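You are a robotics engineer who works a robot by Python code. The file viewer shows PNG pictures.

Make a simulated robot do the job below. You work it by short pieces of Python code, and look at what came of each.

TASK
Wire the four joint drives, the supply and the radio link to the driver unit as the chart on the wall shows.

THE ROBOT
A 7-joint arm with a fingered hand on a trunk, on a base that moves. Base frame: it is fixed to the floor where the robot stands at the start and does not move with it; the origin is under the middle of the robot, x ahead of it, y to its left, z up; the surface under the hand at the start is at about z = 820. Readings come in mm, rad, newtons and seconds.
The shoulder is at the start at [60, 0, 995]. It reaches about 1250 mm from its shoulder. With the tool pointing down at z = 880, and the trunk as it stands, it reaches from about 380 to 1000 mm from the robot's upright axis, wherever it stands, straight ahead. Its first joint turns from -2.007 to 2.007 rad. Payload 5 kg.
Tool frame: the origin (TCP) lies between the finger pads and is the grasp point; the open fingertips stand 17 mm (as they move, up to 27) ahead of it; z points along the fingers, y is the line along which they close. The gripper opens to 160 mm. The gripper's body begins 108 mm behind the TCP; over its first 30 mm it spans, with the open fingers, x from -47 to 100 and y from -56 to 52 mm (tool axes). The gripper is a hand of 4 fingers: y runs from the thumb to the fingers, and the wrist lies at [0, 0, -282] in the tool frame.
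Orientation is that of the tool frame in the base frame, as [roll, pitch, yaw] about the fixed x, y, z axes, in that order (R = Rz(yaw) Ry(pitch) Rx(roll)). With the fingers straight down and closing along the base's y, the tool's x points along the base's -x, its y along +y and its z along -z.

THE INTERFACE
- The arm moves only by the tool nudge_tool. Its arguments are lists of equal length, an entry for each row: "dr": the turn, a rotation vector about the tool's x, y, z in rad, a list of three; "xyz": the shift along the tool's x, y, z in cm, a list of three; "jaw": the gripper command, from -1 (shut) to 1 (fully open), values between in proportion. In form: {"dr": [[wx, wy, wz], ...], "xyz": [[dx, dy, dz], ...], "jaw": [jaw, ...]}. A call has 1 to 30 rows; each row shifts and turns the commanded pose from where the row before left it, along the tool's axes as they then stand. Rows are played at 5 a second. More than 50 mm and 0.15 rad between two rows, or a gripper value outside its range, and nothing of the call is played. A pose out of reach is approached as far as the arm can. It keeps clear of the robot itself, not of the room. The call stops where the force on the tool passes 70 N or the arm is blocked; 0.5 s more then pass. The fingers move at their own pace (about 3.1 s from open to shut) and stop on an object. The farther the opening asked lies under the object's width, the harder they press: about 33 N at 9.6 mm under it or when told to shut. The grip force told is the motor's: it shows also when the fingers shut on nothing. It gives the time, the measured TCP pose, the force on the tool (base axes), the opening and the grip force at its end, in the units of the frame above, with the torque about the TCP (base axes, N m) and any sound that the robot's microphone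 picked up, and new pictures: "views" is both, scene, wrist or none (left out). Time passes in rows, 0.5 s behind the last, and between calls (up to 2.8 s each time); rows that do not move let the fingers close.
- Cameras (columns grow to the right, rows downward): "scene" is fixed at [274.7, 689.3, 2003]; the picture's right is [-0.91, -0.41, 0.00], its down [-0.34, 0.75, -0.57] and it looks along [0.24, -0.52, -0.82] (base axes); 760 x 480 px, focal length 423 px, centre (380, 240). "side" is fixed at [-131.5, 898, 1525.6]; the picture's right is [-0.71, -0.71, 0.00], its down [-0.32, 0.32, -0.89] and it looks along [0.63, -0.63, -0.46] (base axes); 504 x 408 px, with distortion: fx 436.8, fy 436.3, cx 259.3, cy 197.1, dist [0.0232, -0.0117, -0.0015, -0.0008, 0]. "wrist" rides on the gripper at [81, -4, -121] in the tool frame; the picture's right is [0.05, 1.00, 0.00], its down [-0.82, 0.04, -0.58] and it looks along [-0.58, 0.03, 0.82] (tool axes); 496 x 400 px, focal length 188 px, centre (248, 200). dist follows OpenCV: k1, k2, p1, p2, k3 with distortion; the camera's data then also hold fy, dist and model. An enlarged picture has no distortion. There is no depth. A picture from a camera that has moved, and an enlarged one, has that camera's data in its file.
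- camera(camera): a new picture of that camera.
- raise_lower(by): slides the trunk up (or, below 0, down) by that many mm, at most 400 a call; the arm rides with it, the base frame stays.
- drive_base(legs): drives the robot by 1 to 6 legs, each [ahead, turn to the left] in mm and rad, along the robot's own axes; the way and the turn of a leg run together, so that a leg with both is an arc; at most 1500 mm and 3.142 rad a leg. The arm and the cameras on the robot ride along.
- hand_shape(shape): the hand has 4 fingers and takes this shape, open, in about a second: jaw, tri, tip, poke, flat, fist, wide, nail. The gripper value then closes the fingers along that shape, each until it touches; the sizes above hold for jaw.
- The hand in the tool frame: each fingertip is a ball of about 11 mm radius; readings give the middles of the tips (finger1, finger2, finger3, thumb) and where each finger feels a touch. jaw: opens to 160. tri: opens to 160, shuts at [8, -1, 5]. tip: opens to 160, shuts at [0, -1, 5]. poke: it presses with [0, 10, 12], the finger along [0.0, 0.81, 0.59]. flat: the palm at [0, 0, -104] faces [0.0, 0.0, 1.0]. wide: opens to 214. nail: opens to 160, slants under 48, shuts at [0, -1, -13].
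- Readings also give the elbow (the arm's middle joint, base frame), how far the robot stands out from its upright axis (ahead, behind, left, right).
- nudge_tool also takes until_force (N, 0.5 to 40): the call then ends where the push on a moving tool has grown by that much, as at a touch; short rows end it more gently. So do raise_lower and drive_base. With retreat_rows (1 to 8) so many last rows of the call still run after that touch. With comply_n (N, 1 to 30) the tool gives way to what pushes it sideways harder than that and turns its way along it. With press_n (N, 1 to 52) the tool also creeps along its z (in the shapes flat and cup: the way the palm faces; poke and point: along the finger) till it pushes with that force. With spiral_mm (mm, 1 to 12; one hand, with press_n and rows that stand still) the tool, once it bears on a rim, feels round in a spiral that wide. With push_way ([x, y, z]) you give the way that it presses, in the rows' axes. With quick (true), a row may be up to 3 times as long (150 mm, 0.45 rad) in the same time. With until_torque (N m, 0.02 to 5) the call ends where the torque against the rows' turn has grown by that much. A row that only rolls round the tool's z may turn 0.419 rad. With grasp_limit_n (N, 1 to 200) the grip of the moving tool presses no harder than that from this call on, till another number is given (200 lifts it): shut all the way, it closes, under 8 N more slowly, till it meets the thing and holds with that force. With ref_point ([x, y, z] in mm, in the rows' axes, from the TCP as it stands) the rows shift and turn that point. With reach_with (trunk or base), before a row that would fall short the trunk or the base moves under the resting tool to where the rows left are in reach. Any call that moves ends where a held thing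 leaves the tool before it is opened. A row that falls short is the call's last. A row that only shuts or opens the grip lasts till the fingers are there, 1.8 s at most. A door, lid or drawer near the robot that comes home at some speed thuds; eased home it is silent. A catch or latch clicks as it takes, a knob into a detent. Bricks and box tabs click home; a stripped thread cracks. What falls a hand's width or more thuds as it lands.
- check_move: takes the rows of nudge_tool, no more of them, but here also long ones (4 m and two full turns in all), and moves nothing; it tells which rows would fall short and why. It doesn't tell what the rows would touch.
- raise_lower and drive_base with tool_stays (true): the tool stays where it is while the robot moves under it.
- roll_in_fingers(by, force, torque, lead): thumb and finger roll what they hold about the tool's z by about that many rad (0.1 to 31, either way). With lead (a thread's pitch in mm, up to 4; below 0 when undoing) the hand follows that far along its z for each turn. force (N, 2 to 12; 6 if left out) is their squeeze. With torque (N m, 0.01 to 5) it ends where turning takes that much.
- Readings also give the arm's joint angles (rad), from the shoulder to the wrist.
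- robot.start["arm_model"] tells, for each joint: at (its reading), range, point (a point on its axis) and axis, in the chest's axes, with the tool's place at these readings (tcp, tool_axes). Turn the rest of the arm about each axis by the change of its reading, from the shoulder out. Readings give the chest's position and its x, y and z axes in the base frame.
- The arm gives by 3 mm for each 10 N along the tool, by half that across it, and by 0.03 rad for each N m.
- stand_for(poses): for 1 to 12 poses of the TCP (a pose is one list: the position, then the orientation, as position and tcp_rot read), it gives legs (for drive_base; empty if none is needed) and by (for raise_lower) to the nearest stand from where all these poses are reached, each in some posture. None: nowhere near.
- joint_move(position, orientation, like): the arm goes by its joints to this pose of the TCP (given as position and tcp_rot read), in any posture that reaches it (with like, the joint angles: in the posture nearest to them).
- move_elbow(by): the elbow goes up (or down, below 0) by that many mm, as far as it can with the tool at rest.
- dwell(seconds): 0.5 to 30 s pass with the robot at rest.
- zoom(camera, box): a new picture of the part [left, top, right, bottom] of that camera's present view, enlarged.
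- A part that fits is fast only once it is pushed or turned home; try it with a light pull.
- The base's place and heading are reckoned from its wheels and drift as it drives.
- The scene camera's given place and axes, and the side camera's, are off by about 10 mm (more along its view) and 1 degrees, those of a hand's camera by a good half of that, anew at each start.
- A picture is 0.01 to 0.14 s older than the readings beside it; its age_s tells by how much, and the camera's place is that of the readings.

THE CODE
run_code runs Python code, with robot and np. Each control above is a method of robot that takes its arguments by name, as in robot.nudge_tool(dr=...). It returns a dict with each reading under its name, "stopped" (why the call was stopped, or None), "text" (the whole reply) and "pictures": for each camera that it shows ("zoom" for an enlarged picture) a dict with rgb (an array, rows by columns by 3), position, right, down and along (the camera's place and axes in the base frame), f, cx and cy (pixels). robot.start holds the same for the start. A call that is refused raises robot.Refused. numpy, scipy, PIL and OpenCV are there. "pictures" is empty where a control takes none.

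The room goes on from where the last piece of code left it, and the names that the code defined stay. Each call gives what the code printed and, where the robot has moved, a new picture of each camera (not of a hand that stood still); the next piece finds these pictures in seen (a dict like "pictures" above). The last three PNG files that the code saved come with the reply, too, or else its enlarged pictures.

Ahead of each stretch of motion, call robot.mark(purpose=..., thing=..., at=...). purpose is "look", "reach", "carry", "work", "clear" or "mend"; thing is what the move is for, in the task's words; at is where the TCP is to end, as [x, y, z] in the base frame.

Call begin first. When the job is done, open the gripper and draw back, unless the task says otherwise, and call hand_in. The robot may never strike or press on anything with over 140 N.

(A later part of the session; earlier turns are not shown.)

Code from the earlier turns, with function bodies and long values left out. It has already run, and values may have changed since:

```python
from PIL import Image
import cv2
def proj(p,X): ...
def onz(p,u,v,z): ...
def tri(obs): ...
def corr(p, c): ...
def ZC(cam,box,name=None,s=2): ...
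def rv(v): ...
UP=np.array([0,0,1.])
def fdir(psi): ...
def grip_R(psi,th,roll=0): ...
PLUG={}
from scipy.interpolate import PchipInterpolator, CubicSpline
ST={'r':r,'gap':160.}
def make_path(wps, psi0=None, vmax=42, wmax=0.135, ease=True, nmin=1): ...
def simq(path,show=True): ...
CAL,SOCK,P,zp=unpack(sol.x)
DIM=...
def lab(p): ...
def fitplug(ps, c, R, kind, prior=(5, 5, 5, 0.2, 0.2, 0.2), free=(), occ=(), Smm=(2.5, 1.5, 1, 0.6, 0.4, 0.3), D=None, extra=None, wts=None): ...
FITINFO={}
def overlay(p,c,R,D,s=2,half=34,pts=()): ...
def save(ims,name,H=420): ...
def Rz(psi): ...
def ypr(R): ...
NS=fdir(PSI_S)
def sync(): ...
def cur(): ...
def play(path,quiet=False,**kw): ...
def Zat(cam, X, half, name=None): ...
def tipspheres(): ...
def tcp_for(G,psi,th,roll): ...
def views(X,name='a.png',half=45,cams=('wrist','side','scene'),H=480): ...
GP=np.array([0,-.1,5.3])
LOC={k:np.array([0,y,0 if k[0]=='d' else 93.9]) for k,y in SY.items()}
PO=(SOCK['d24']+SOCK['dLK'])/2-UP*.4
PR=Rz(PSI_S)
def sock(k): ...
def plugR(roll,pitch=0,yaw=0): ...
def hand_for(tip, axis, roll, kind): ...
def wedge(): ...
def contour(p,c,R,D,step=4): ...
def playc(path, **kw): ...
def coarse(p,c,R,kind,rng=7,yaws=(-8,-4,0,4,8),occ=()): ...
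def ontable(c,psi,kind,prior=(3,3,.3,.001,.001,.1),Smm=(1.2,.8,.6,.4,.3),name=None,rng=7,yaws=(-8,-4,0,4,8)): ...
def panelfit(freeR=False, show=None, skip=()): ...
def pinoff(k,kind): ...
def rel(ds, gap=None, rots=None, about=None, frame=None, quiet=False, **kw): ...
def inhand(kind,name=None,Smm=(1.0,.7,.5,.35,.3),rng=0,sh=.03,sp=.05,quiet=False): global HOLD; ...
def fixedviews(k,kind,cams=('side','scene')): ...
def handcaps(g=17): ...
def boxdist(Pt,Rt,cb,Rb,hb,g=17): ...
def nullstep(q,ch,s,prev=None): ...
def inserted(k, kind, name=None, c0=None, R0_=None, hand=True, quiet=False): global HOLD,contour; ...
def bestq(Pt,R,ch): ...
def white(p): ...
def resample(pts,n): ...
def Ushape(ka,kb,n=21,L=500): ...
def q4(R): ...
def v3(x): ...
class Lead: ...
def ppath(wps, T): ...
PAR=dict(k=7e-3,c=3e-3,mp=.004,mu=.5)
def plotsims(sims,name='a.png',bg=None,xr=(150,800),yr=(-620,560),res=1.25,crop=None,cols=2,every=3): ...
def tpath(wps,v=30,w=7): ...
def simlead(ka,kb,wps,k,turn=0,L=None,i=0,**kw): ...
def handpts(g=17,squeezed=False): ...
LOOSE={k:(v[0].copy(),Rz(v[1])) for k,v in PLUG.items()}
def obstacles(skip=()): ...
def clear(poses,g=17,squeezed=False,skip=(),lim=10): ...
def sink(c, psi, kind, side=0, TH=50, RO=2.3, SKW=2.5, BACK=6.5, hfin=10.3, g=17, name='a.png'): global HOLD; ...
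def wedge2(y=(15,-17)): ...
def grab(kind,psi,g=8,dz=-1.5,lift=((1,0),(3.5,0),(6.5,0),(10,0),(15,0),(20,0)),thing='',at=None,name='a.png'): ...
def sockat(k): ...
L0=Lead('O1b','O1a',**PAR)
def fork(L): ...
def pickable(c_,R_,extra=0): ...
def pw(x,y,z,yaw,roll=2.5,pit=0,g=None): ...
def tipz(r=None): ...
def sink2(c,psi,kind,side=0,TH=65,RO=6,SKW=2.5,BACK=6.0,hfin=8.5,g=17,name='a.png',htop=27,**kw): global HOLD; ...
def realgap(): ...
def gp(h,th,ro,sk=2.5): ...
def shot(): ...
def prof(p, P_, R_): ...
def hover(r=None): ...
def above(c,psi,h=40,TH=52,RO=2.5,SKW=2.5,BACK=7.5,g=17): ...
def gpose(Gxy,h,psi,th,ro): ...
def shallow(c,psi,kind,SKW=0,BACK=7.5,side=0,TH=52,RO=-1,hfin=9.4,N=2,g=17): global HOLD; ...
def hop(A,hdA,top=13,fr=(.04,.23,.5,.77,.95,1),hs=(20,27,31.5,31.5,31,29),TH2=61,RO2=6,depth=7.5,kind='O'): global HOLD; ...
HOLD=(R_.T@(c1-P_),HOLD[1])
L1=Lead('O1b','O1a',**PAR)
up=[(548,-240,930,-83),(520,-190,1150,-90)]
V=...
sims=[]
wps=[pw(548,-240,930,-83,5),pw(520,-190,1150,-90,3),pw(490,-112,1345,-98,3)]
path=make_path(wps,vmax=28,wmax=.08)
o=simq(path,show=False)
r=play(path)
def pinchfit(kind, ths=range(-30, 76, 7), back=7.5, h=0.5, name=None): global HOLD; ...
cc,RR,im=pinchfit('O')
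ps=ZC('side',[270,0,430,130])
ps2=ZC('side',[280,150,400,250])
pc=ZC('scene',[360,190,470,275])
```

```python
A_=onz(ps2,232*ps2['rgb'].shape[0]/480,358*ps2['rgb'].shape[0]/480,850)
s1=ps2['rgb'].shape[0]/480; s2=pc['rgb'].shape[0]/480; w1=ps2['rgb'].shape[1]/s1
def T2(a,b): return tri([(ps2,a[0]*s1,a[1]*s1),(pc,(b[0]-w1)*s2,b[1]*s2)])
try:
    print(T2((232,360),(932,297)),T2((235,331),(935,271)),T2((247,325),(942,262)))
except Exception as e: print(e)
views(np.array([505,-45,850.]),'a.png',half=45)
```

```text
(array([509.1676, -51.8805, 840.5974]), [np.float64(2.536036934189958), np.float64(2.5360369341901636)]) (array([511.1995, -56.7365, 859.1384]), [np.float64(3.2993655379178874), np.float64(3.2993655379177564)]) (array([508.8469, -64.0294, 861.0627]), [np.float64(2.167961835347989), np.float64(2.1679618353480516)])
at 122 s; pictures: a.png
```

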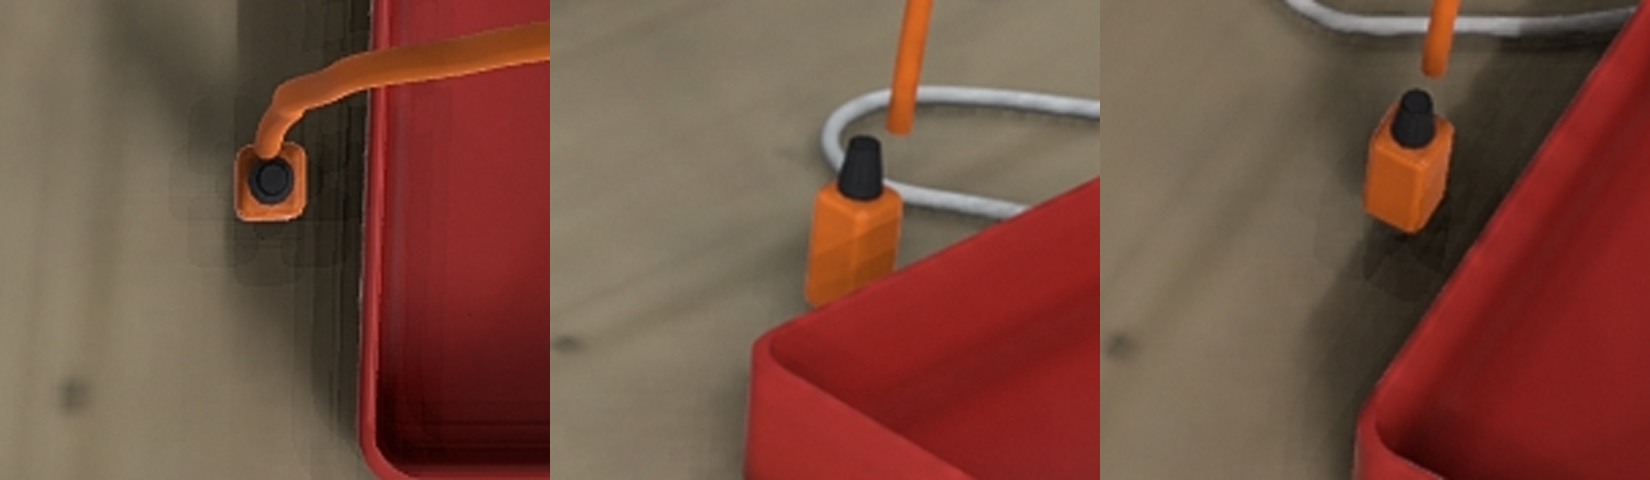

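```python
def Rzp(yaw,pit): return Rz(yaw)@rv(np.array([0,-np.radians(pit),0]))
def tpath2(wps,v=22,w=5):
    W=np.array(wps,float); d=np.maximum(np.linalg.norm(np.diff(W[:,:3],axis=0),axis=1)/v,np.abs(np.diff(W[:,3]))/w)+.01; t=np.r_[0,np.cumsum(d)]; T=int(np.ceil(t[-1]))
    X=PchipInterpolator(t,W)(np.arange(1,T+1)/T*t[-1]); return [(x[:3],Rzp(x[3],x[4])) for x in X]
res={}
for nm,par in (('std',PAR),('soft',{**PAR,'k':.0035,'c':.0015}),('mu',{**PAR,'mu':.9})):
    L=Lead('O1b','O1a',**par); L.run(0,tpath([(*PLUG['O1b'][0],-99),(520,-265,840,-105),(575,-280,852,-76)]))
    L.run(0,tpath2([(575,-280,852,-76,0),(548,-240,930,-83,10),(520,-190,1150,-90,45),(489,-108,1350,-95,53)],v=28)+[(np.array([489,-108,1350.]),Rzp(-95,53))]*15)
    res[nm]=L; print(nm,L.pose(1)[0].round(),ypr(L.pose(1)[1]).round())
top=(489,-108,1350,-95,53)
V={'a':[top,(520,-108,1368,-95,53),(552,-112,1356,-92,53),(535,-135,1270,-88,53),(505,-180,1100,-65,45),(545,-238,930,-25,30),(585,-262,850,-8,10)],
   'b':[top,(480,-105,1270,-97,53),(505,-175,1090,-70,45),(555,-243,920,-22,30),(585,-262,850,-8,10)],
   'c':[top,(515,-120,1366,-93,53),(540,-130,1352,-88,53),(520,-150,1260,-80,53),(490,-190,1100,-55,45),(540,-240,930,-20,30),(585,-262,850,-8,10)]}
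sims=[]
for nm in res:
  for k,w in V.items():
    L=fork(res[nm]); L.run(0,tpath2(w[:3],v=12)+tpath2(w[2:])); pb,Rb=L.pose(1); print(nm,k,pb.round(),ypr(Rb).round(),L.hits); sims.append((L,nm+k))
plotsims(sims,crop=(150,-400),cols=3)
```

```text
std [503. -95. 847.] [ -88.   83. -159.]
soft [ 489. -146.  843.] [-104.   58. -166.]
mu [ 492. -101.  847.] [-110.   81. -177.]
std a [577. -72. 832.] [ 30.  14. -52.] {'tray': np.float64(0.04086237251117983)}
std b [ 601. -177.  828.] [-46.   7.   0.] {'tray': np.float64(0.05128978552666404)}
std c [561. -87. 832.] [ 30.  19. -15.] {'tray': np.float64(0.03626036903542508)}
soft a [569. -83. 827.] [ -53.    0. -178.] {'tray': np.float64(0.08290182659788628)}
soft b [ 490. -135.  829.] [-130.   -0. -129.] {'tray': np.float64(0.03286550244814505)}
soft c [ 527. -117.  829.] [-81.  11. -90.] {'tray': np.float64(0.046943016916739015)}
mu a [ 547. -101.  832.] [17. 22. -5.] {'tray': np.float64(0.039854117820158484)}
mu b [541. -56. 833.] [-18.  24. -27.] {'tray': np.float64(0.07220474475783349)}
mu c [ 537. -109.  832.] [23. 23. -6.] {'tray': np.float64(0.041691584089393365)}
at 122 s; pictures: a.png
```

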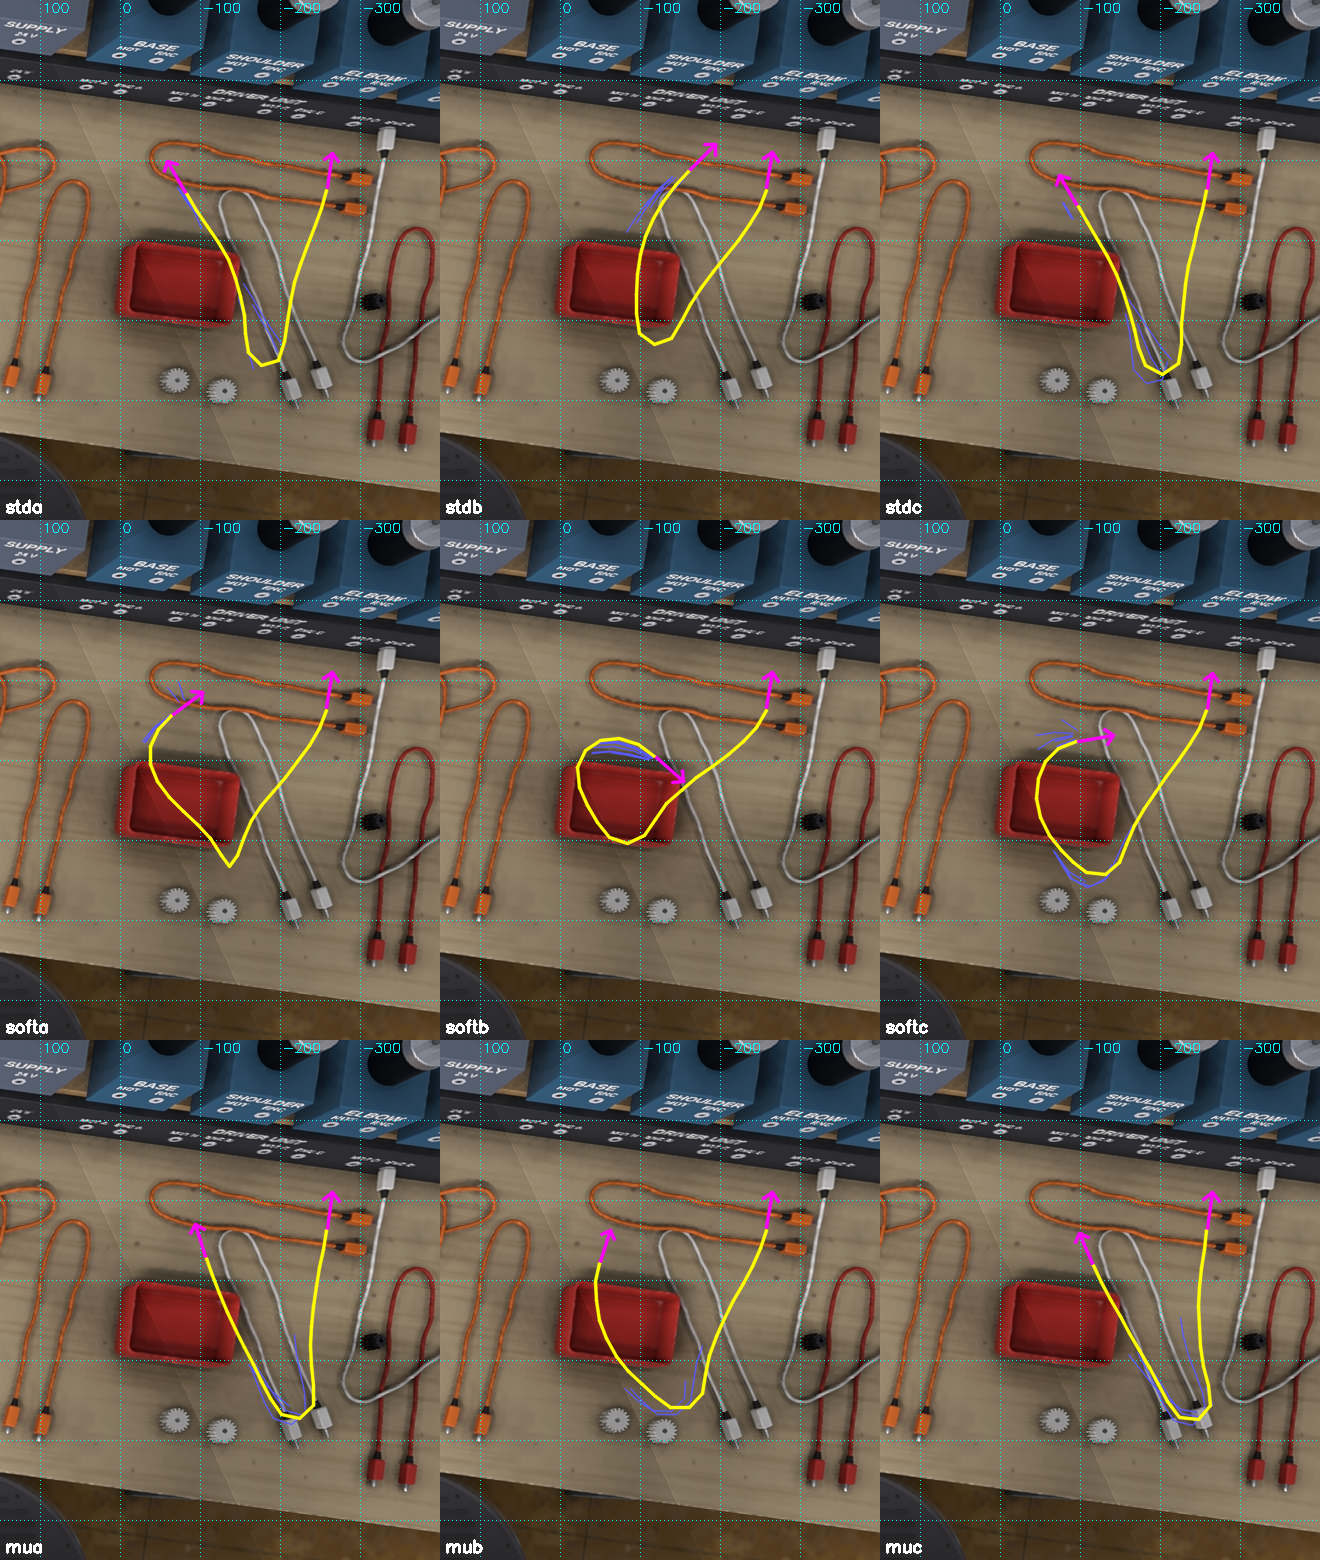

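```python
def gw(x,y,z,hd,th,ro,g=None): return (tcp_for(np.array([x,y,z],float),hd,th,ro),hd,th,ro,ST['gap'] if g is None else g)
P_,R_=cur(); print(P_+R_@GP)
path=make_path([gw(520,-112,1362,-96,60,3),gw(548,-122,1352,-93,61,3),gw(530,-142,1265,-88,62,3)],vmax=15,wmax=.06)
print(len(path),clear(path,g=8,squeezed=True,skip=('table','O1a'),lim=10)); o=simq(path,show=False); print(o[-1].round(2),o[:,7].max())
r=play(path)
ps2=ZC('side',[270,130,420,260]); pc=ZC('scene',[340,170,480,285]); save([ps2['rgb'],pc['rgb']],'b.png',520)
```

```text
[ 490.6975 -102.4728 1345.7944]
13 {}
[-0.17  0.3   0.07  2.25  2.02 -1.31  0.92  0.  ] 1.1541884084071308e-06
t 127.7 P [ 529.2 -138.3 1267.2] ang [-88.2  61.8   2.9] F [-0.7, -0.3, -0.4] T [-0.03, 0.0, 0.02] gap 7.9 grip 3.4 stop None
    fingertips: [[29.8, 110.2, -3.7], [-0.5, 14.2, 5.8], [-30.1, 110.2, -4.1], [-0.4, -15.4, 4.4]]
    touch: [-, [-0.1, 7.2, 6.2], -, [-0.5, -5.6, 4.5]]
    joint angles: [-0.134, 0.298, 0.112, 2.253, 2.014, -1.316, 0.927]
    elbow: [245.4, 30.6, 1759.3]
    joints allow a turn about the tool's z of: [2.094, -4.014]
    off aim [-0.84 -0.61  0.11] [-0.11 -0.04 -0.14]
at 128 s; pictures: scene, wrist, side, b.png
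```

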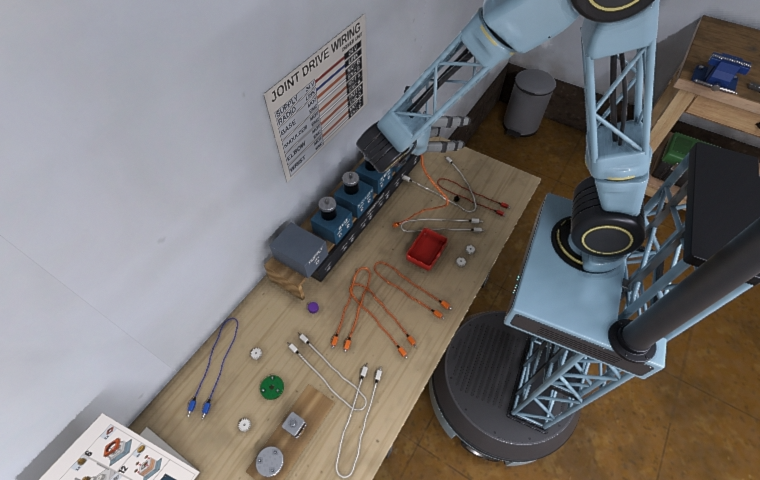

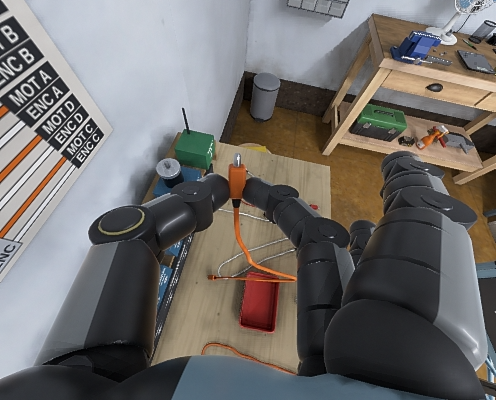

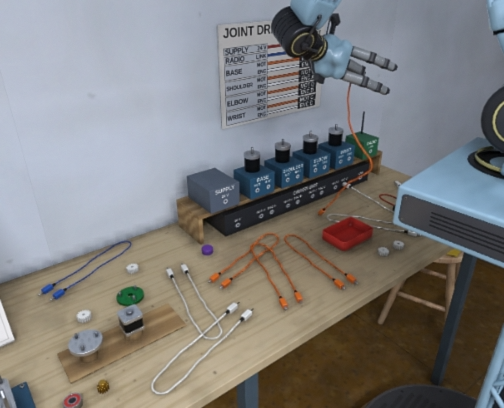

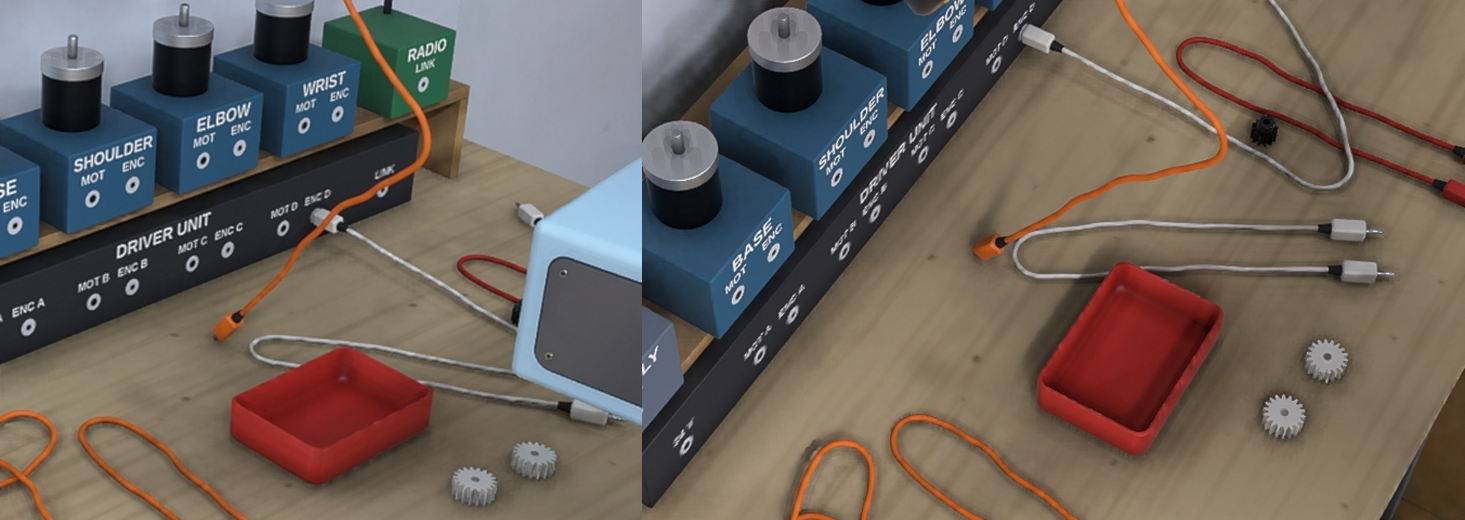

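```python
s1=ps2['rgb'].shape[0]/520; s2=pc['rgb'].shape[0]/520; w1=ps2['rgb'].shape[1]/s1
print(T2((228,326),(990,247))[0].round(),T2((424,150),(1222,140))[0].round())
sims=[]; st={}
for nm in ('std','mu'):
    L=fork(res[nm]); L.run(0,tpath2([top,(520,-125,1368,-95,53),(552,-135,1356,-92,53),(530,-148,1270,-88,53)],v=12)); st[nm]=L
    print(nm,L.pose(1)[0].round(),ypr(L.pose(1)[1]).round(),L.line()[10].round())
now=(530,-148,1270,-88,53)
V={'a':[now,(505,-180,1100,-65,45),(545,-238,930,-25,30),(585,-262,850,-8,10)],
   'd':[now,(520,-135,1100,-80,48),(535,-180,960,-55,35),(570,-245,880,-18,20),(585,-262,850,-8,10)],
   'e':[now,(540,-150,1100,-70,48),(560,-200,950,-40,35),(585,-262,850,-8,10)]}
for nm in st:
  for k,w in V.items():
    L=fork(st[nm]); L.run(0,tpath2(w)); pb,Rb=L.pose(1); print(nm,k,pb.round(),ypr(Rb).round(),L.hits); sims.append((L,nm+k))
plotsims(sims,crop=(150,-400),cols=3)
```

```text
[ 573. -107.  839.] [ 419. -108. 1040.]
std [ 557. -108.  843.] [ -32.   57. -110.] [ 407.  -80. 1059.]
mu [ 552. -108.  844.] [ -46.   59. -119.] [ 409.  -70. 1060.]
std a [573. -95. 830.] [17. 19.  0.] {'tray': np.float64(0.03011510308624222)}
std d [ 612. -168.  828.] [-41.   5.   0.] {'tray': np.float64(0.07230712714192797)}
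std e [ 610. -164.  828.] [-37.   7.   0.] {'tray': np.float64(0.04649723514189004)}
mu a [ 548. -118.  832.] [-5. 22. -4.] {'tray': np.float64(0.0317463898599586)}
mu d [ 546. -112.  832.] [-48.  18. -14.] {'tray': np.float64(0.08418136209445015), 'gear1': np.float64(0.0009848771588259369)}
mu e [ 549. -113.  831.] [-26.  21.  -4.] {'tray': np.float64(0.04672018097831251)}
at 128 s; pictures: a.png
```

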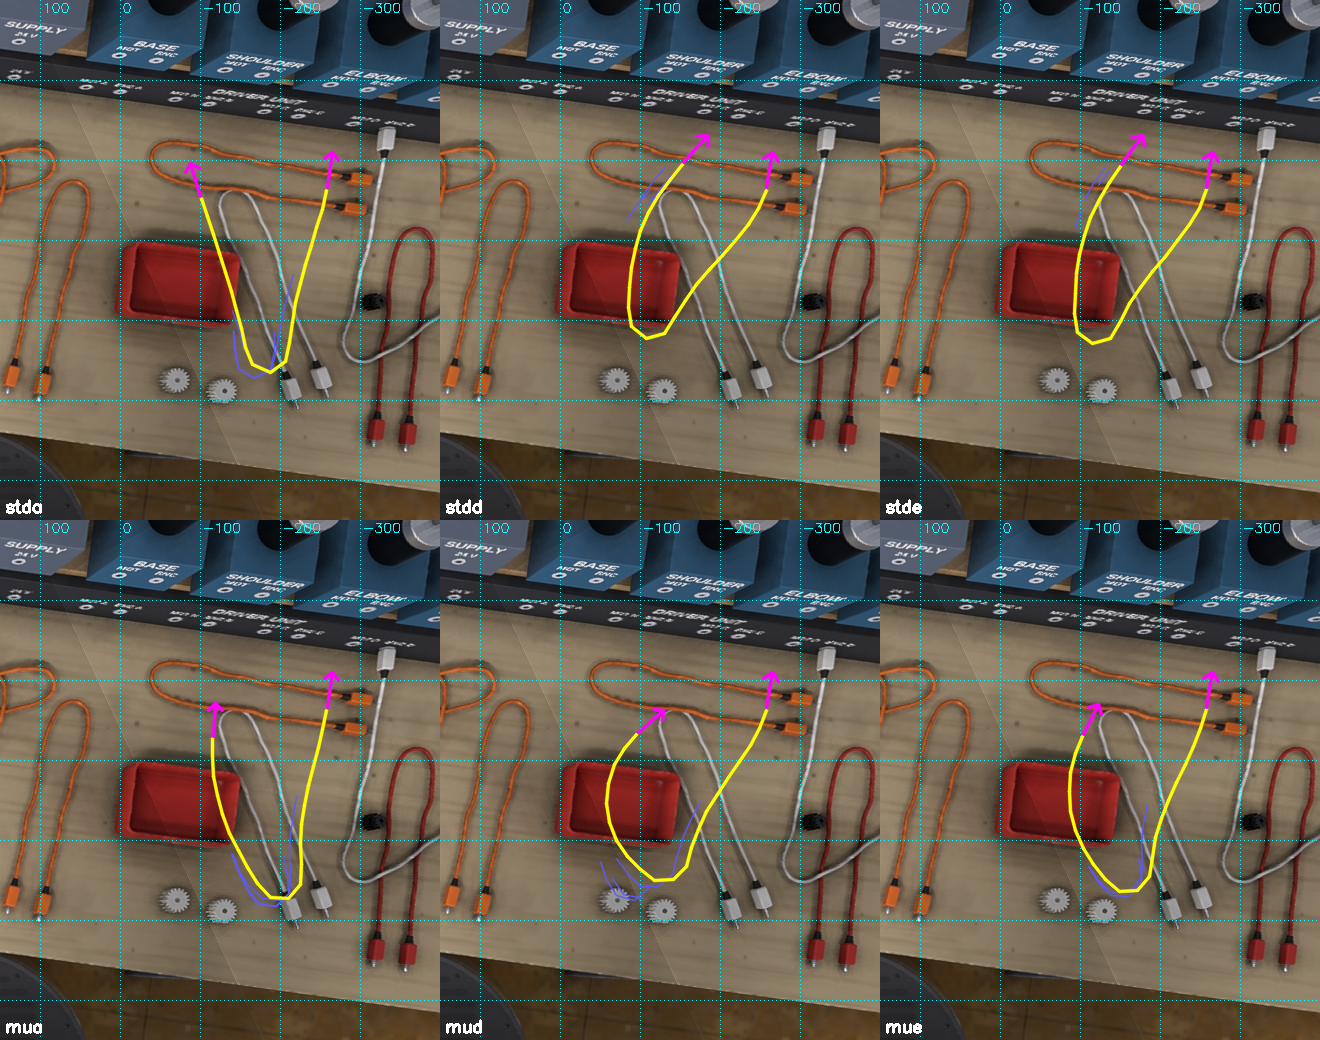

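```python
wps=[gw(512,-160,1100,-70,64,5),gw(542,-212,955,-40,67,9),gw(568,-256,868,-12,70,14)]
path=make_path(wps,vmax=26,wmax=.09); DOWN=path
print(len(path),clear(path,g=8,squeezed=True,skip=('O1a',),lim=10)); o=simq(path,show=False); print(o[-1].round(2),o[:,7].max())
for h in (24,20,18): print(h,clear([gpose((575,-262),h,-10,70,14)],g=8,skip=('O1a',),lim=8))
r=play(path)
cc,RR,im=pinchfit('O'); 
ps2=ZC('side',[270,130,420,260]); save([im,ps2['rgb']],'b.png',520)
```

```text
21 {}
[ 0.02  1.44 -0.44  2.35  0.04 -1.81  1.81  0.  ] 3.26943556904866e-06
24 {'table/tDIP': 5.7, 'table/tMCP': 6.4, 'table/ttip': 7.8}
20 {'table/tmid': 7.0, 'table/tDIP': 1.7, 'table/tnail': 4.2, 'table/plate': 5.8, 'table/tMCP': 2.4, 'table/ttip': 3.8}
18 {'table/tprox': 7.7, 'table/tmid': 5.0, 'table/tDIP': -0.3, 'table/tnail': 2.2, 'table/plate': 3.8, 'table/palm': 7.3, 'table/tMCP': 0.4, 'table/ttip': 1.8}
t 132.3 P [ 566.3 -251.7  869.8] ang [-11.8  69.9  13.7] F [0.2, -0.5, 0.1] T [0.03, -0.01, -0.01] gap 6.9 grip 2.8 stop None
    fingertips: [[29.8, 110.2, -3.7], [-0.5, 14.2, 5.8], [-30.0, 109.5, -2.7], [-0.4, -15.4, 4.4]]
    touch: [-, [0.5, 7.5, 6.0], -, [-0.2, -5.2, 5.0]]
    joint angles: [0.002, 1.436, -0.452, 2.353, 0.049, -1.801, 1.826]
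    elbow: [559.4, -16.8, 1319.5]
    joints allow a turn about the tool's z of: [3.142, -1.745]
    off aim [3.35 1.83 0.06] [ 0.39 -0.29  0.13]
score 0.63 plug [ 577.  -255.   873.3] ypr [  8.8 -56.4 -20.9] th_eff 11.4 skew -0.2 [6.7 0.8 8.9]
   over top: finger -4.2 thumb -4.2 | from front: 20.1 20.6
at 133 s; pictures: scene, wrist, side, b.png
```

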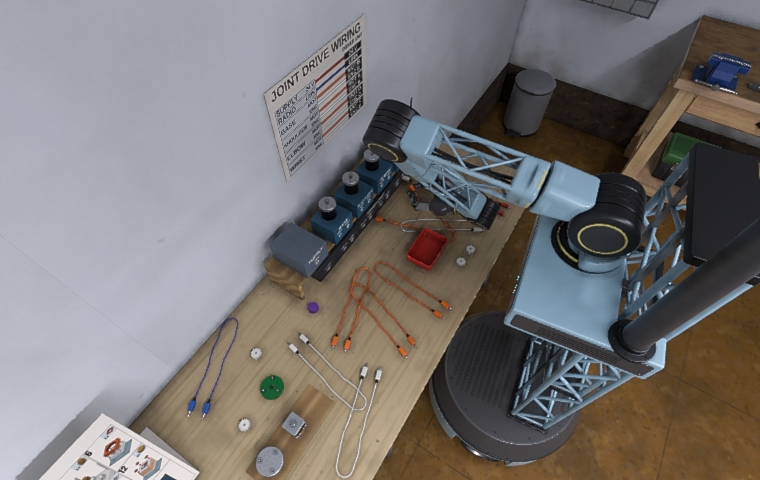

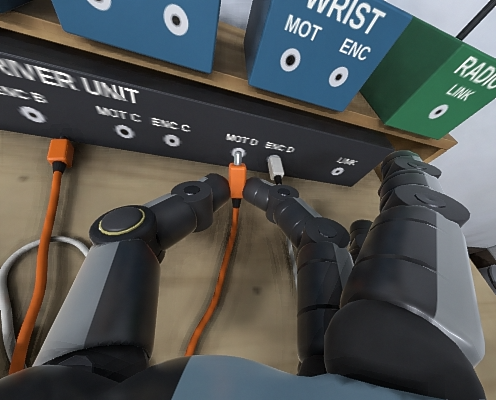

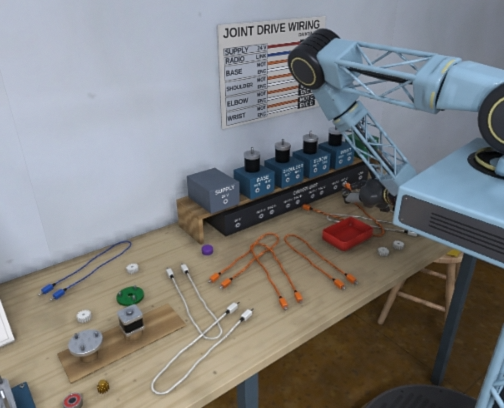

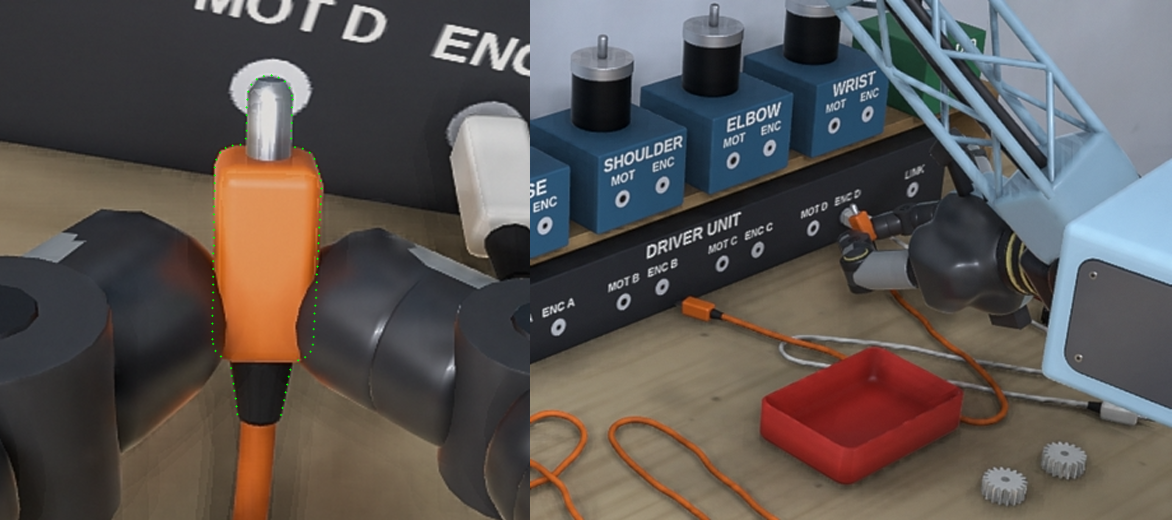

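```python
path=make_path([gw(572,-259,850,-10,70,13.5),gw(576,-261,839.5,-9,70,13)],vmax=9,wmax=.06)
path=[(p_,r_,6) for p_,r_,_ in path]; path+=[path[-1]]*2
r=play(path,grasp_limit_n=1); tipz()
cc,RR,im=pinchfit('O')
ps2=ZC('side',[310,160,390,225]); save([im,ps2['rgb']],'b.png',520)
```

```text
t 134.6 P [ 570.1 -258.2  840.9] ang [-9.  69.9 13.1] F [0.4, 0.2, -0.7] T [-0.02, -0.01, -0.01] gap 7.6 grip 1.0 stop None
    mean force: [0.01, 0.26, -0.09]
    fingertips: [[30.0, 119.9, -11.0], [-0.5, 14.2, 5.8], [-30.3, 120.3, -9.3], [-0.4, -15.4, 4.4]]
    touch: [-, [0.1, 7.4, 6.2], -, [0.2, -4.9, 5.3]]
    joint angles: [0.016, 1.499, -0.471, 2.285, 0.007, -1.813, 1.831]
    elbow: [558.2, -27.7, 1290.1]
    joints allow a turn about the tool's z of: [2.967, -1.571]
    off aim [ 0.22  2.44 -0.08] [-0.18  0.12 -0.24]
   tip heights f1 79.5 f2 21.8 f3 23.9 thumb 15.7
score 0.55 plug [ 583.9 -260.8  839.6] ypr [ -3.8 -17.2 -13.2] th_eff 51.9 skew 1.2 [ 2.7  0.9 12.8]
   over top: finger -4.2 thumb -3.5 | from front: 20.2 21.2
at 135 s; pictures: scene, wrist, side, b.png
```

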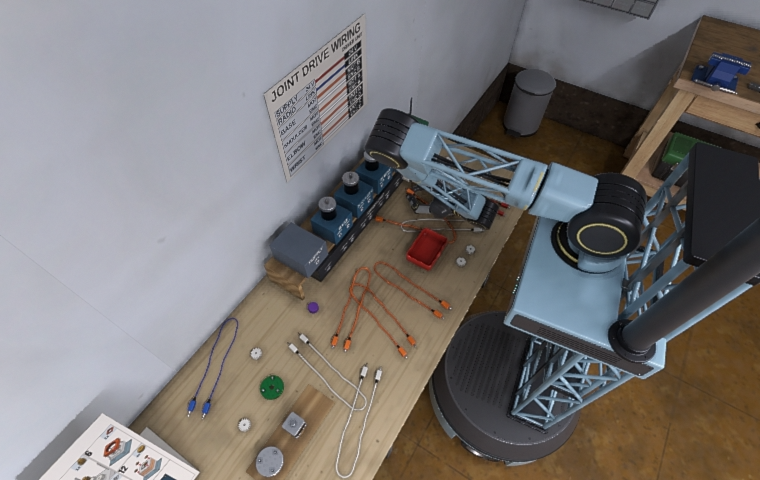

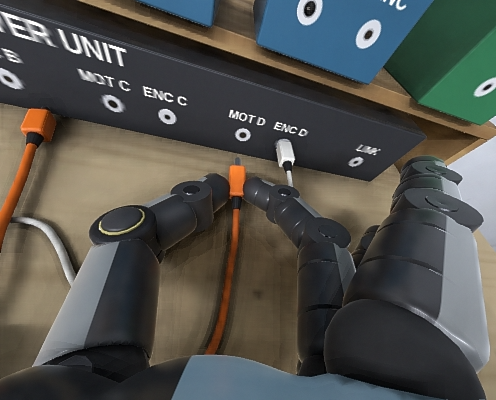

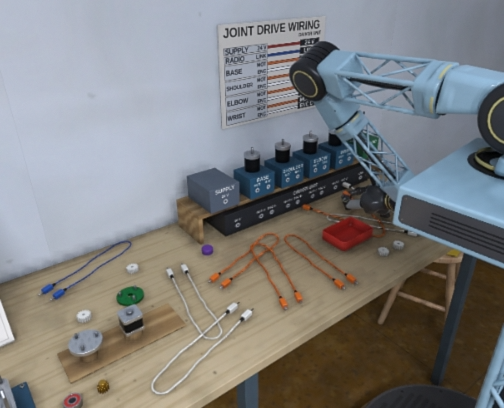

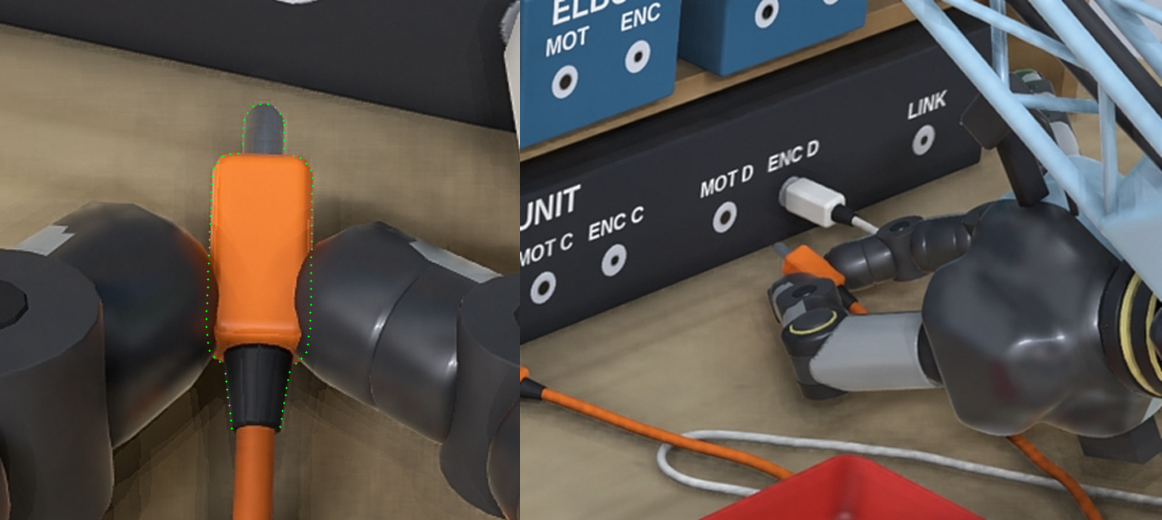

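```python
def facemap(p,sr=(60,-380),zr=(815,1000),res=.4,dn=0):
    ss=np.arange(sr[0],sr[1],-res); zs=np.arange(zr[1],zr[0],-res)
    G=PO+NS*dn+ss[None,:,None]*PR[:,1]+(zs[:,None,None]-PO[2])*UP
    uv=(proj(p,G.reshape(-1,3)).reshape(G.shape[:2]+(2,))-.5).astype(np.float32); im=cv2.remap(p['rgb'],uv[...,0],uv[...,1],cv2.INTER_CUBIC)
    for z in range(820,zr[1],20):
        v=int((zr[1]-z)/res); im[v,::5]=(0,255,255); cv2.putText(im,str(z),(2,v-2),0,.45,(0,255,255),1)
    for s in range(-(-sr[1]//50)*50,sr[0],50):
        u=int((sr[0]-s)/res)
        if 0<=u<im.shape[1]: im[::5,u]=(0,255,255); cv2.putText(im,str(s),(u+2,12),0,.45,(0,255,255),1)
    return im
a=facemap(ZC('side',[255,130,385,235])); b=facemap(corr(ST['wpic'],CAL['wrist']))
Image.fromarray(np.vstack([a,b])).save('a.png'); print(PO,LOC['dMD'])
```

```text
[ 658.0603 -128.7247  844.4285] [   0 -144    0]
at 135 s; pictures: a.png
```

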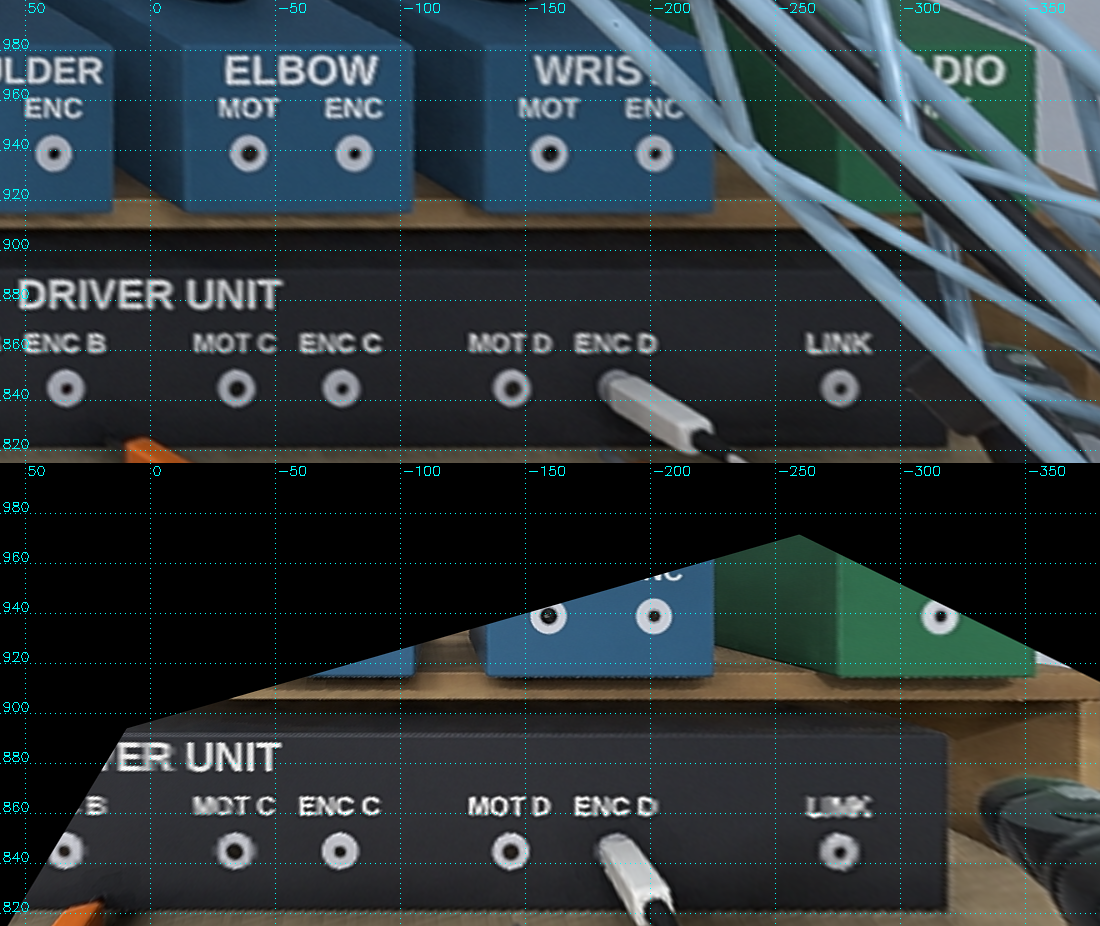

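```python
panelfit(skip=('dMD',))
def psock(k):
    O,Rp=ST['pan']; return O+Rp@LOC[k]
def approach(k,kind,d=5,roll=21,g=None,yaw=0,pit=0,pre=0,via=(),vmax=10,wmax=.08,**kw):
    O,Rp=ST['pan']; ax=Rp@(fdir(yaw)*np.cos(np.radians(pit))+UP*np.sin(np.radians(pit))); g=ST['gap'] if g is None else g
    Pt,ps_,th_,ro_=hand_for(psock(k)-Rp[:,0]*d,ax,roll,kind)
    path=make_path(list(via)+[(Pt,ps_,th_,ro_,g)],vmax=vmax,wmax=wmax); P_,R_=cur()
    path=[(P_,R_,g)]*pre+[(p_,r_,g) for p_,r_,_ in path]; path+=[path[-1]]
    print(len(path),'rows',clear(path[pre:],g=9,squeezed=True,lim=3),'th %.1f'%th_)
    r=play(path,**kw); ST['cmd']=path[-1][:2]; return r
def look(k,kind,skip=(),name='a.png',sh=.05,sp=.05):
    cc,RR,im=inhand(kind,rng=2,sh=sh,sp=sp); panelfit(skip=(k,)+tuple(skip)); e,a=pinoff(k,kind)
    save([im]+fixedviews(k,kind),name,420); return e,a
LOOSE.pop('O1a',None)
r=approach('dMD','O',d=5,roll=21,g=2,pre=2,grasp_limit_n=14)
e,a=look('dMD','O')
```

```text
panel shift [-0.36 -0.07  0.65] turn [ 0.06 -0.03 -0.05] R 7.13 WM:31/0.04 WE:48/0.06 RAD:34/0.03 dEB:33/0.04 dMC:48/0.05 dEC:48/0.05 dLK:48/0.03
9 rows {'table/tDIP': 2.4} th 52.4
t 136.9 P [ 600.5 -264.2  850.5] ang [-9.1 52.4 21. ] F [-0.4, 0.5, -0.5] T [0.0, 0.01, 0.04] gap 5.4 grip 6.2 stop None
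    fingertips: [[30.1, 93.6, 5.0], [-0.3, 13.2, 7.4], [-29.2, 94.7, 5.9], [0.1, -15.1, 4.5]]
    touch: [-, [0.9, 6.7, 6.1], -, [0.2, -4.3, 4.9]]
    joint angles: [-0.131, 1.307, -0.534, 2.313, 0.002, -1.295, 1.761]
    elbow: [548.6, 44.1, 1391.6]
    joints allow a turn about the tool's z of: [3.491, -1.745]
    off aim [ 0.83 -1.44 -1.25] [-0.07 -0.07  0.08]
plug [ 611.9 -268.8  843.8] ypr [ -5.3   0.3 -19.6] | tool c [ 2.84  0.61 12.9 ] tip [16.83 -0.82 30.46] th_eff 51.4 skew 3.6
panel shift [-0.2  -1.04 -0.52] turn [-0.    0.01 -0.01] R 7.13 WM:48/0.03 WE:48/0.04 dMC:48/0.04 dEC:48/0.04 dLK:48/0.03
dMD pin tip: in -3.94 left 1.02 up -0.25 | yaw 2.5 pitch(up) -0.3
at 137 s; pictures: scene, wrist, side, a.png
```

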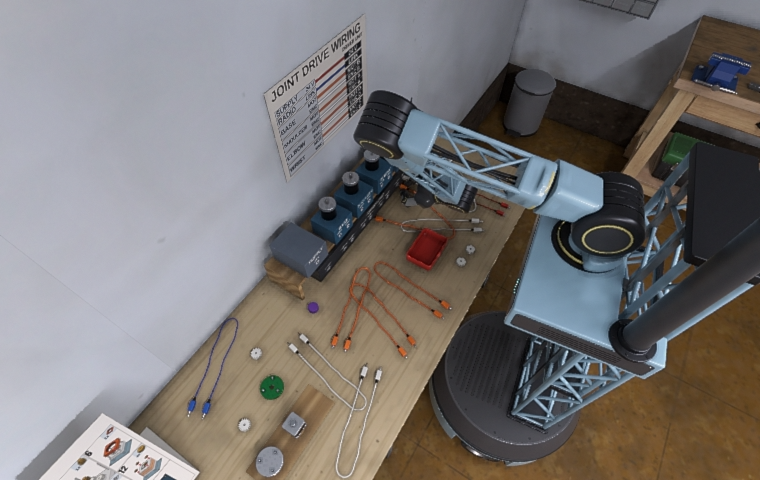

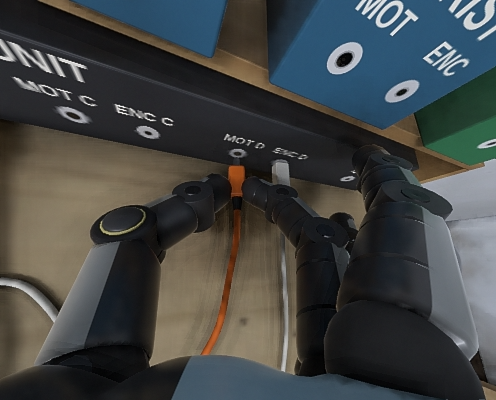

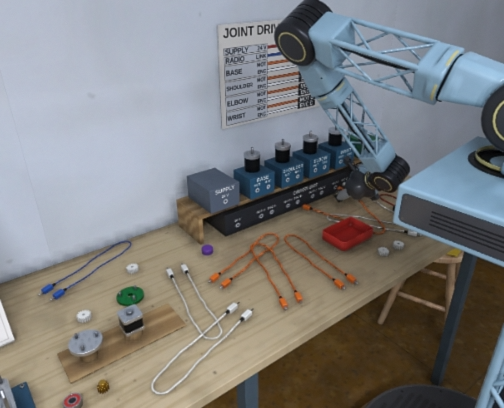

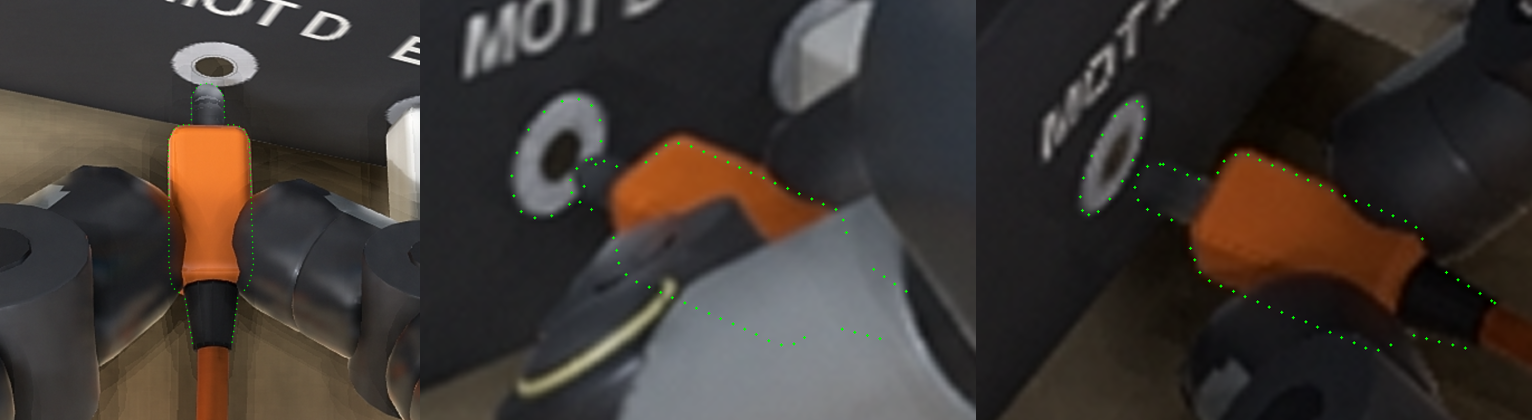

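```python
def tipw(kind):
    P_,R_=cur(); return P_+R_@(HOLD[0]+HOLD[1][:,0]*(13+DIM[kind]['lp']))
def start(k,kind,e,a,depth=None,dz=-.3,F=6,fy=.7,fp=.7):
    depth=DIM[kind]['lp']+1.5 if depth is None else depth
    yaw=np.degrees(np.arctan2(a[1],a[0])); pit=np.degrees(np.arcsin(a[2])); rot=[0,pit*fp,-yaw*fy]
    l,u=-e[1],-e[2]+dz; n0=max(0,-e[0]-2.5); ds=[[n0*.6,l,u],[n0,l,u]]+[[x,l,u] for x in np.linspace(n0,-e[0]+depth,int(np.ceil((depth-e[0]-n0)/2.5))+1)[1:]]
    return rel(ds,rots=[rot]*len(ds),about=tipw(kind),until_force=F)
r=start('dMD','O',e,a)
panelfit(skip=('dMD',)); pinoff('dMD','O'); g_,im=inserted('dMD','O'); save([im]+fixedviews('dMD','O'),'a.png',420)
```

```text
t 139.0 P [ 609.5 -265.1  849.4] ang [-10.7  52.7  20.9] F [-1.8, -0.8, 0.0] T [0.03, 0.0, -0.02] gap 5.9 grip 14.3 stop stopped in row 8: the force on the tool changed by as much as was asked; the commanded pose now lies on the row's line, as far along as the tool got
    fingertips: [[30.1, 94.8, 4.7], [0.4, 13.6, 5.5], [-31.1, 95.2, 5.3], [0.1, -15.1, 4.5]]
    touch: [-, [-0.4, 7.5, 6.5], -, [-0.8, -5.2, 3.8]]
    joint angles: [-0.133, 1.29, -0.522, 2.3, 0.03, -1.26, 1.761]
    elbow: [550.0, 43.0, 1397.1]
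    joints allow a turn about the tool's z of: [3.491, -1.745]
    stopped in row 8: the force on the tool changed by as much as was asked; the commanded pose now lies on the row's line, as far along as the tool got
    F panel [-1.7 -1.   0. ]
panel shift [-0.95 -0.31  0.75] turn [ 0.02  0.02 -0.05] R 7.13 WM:48/0.03 WE:48/0.05 dMC:48/0.04 dEC:48/0.04 dLK:48/0.02
dMD pin tip: in 5.18 left 0.58 up -0.39 | yaw 1.0 pitch(up) 0.1
dMD body to face 5.06 mm | yaw -0.6 pitch(up) 1.1 tool c [ 2.44  0.7  12.28]
at 139 s; pictures: scene, wrist, side, a.png
```

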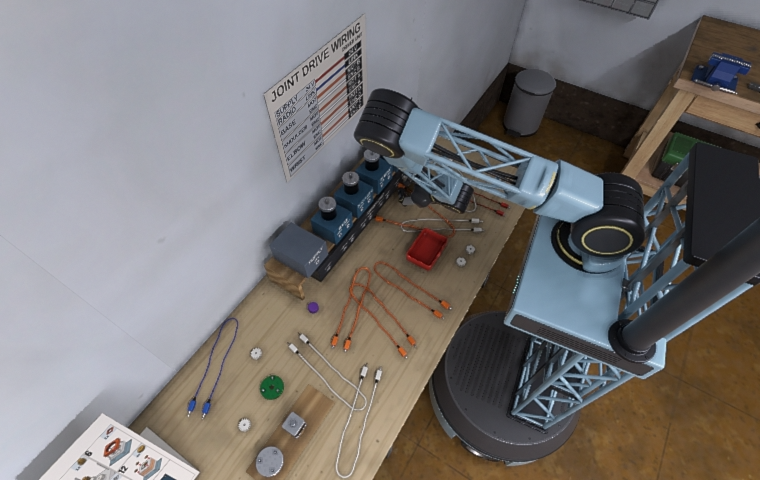

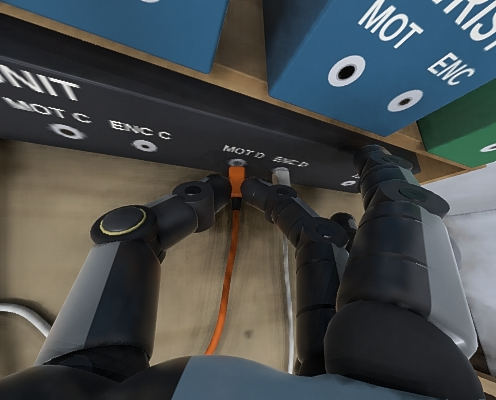

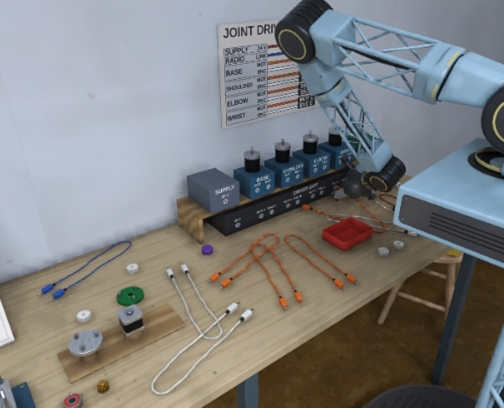

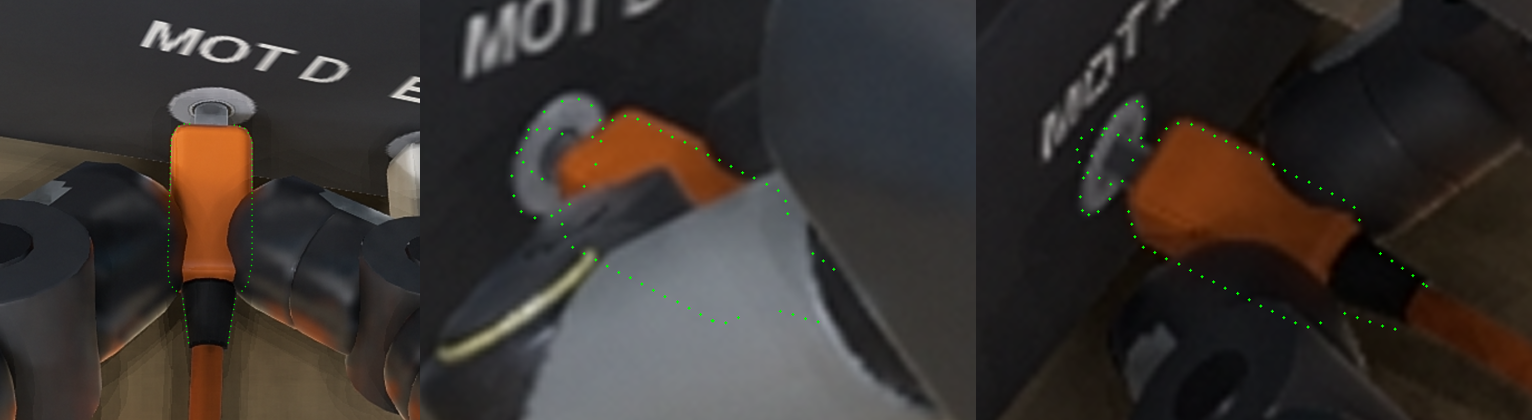

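```python
r=rel([[0,0,0]]+[[x,0,0] for x in (3,6,9,12,15,17)],until_force=30,grasp_limit_n=28)
panelfit(skip=('dMD',)); g_,im=inserted('dMD','O'); wedge2(); save([im]+fixedviews('dMD','O'),'a.png',420)
```

```text
t 140.7 P [ 615.9 -266.5  849.4] ang [-10.5  52.3  20.7] F [-21.0, 6.4, -1.7] T [0.01, 0.04, 0.0] gap 6.5 grip 28.1 stop None
    fingertips: [[30.1, 94.8, 4.7], [0.3, 11.8, 5.5], [-31.1, 95.2, 5.3], [-0.3, -13.2, 2.7]]
    touch: [-, [0.4, 8.4, 4.7], -, [0.3, -4.9, 3.2]]
    joint angles: [-0.131, 1.279, -0.52, 2.285, 0.024, -1.227, 1.756]
    elbow: [547.7, 42.0, 1401.3]
    joints allow a turn about the tool's z of: [3.491, -1.745]
    heard: snap
    F panel [-21.7   3.5  -1.7]
panel shift [-0.88 -1.12 -0.35] turn [ 0.01  0.02 -0.06] R 7.13 WM:48/0.03 WE:48/0.04 dMC:48/0.03 dEC:48/0.03 dLK:48/0.04
dMD body to face -0.07 mm | yaw 1.5 pitch(up) 0.5 tool c [ 1.63  1.1  10.5 ]
   over top: finger -4.0 thumb -5.0 | from front: 18.4 17.8
at 141 s; pictures: scene, wrist, side, a.png
```

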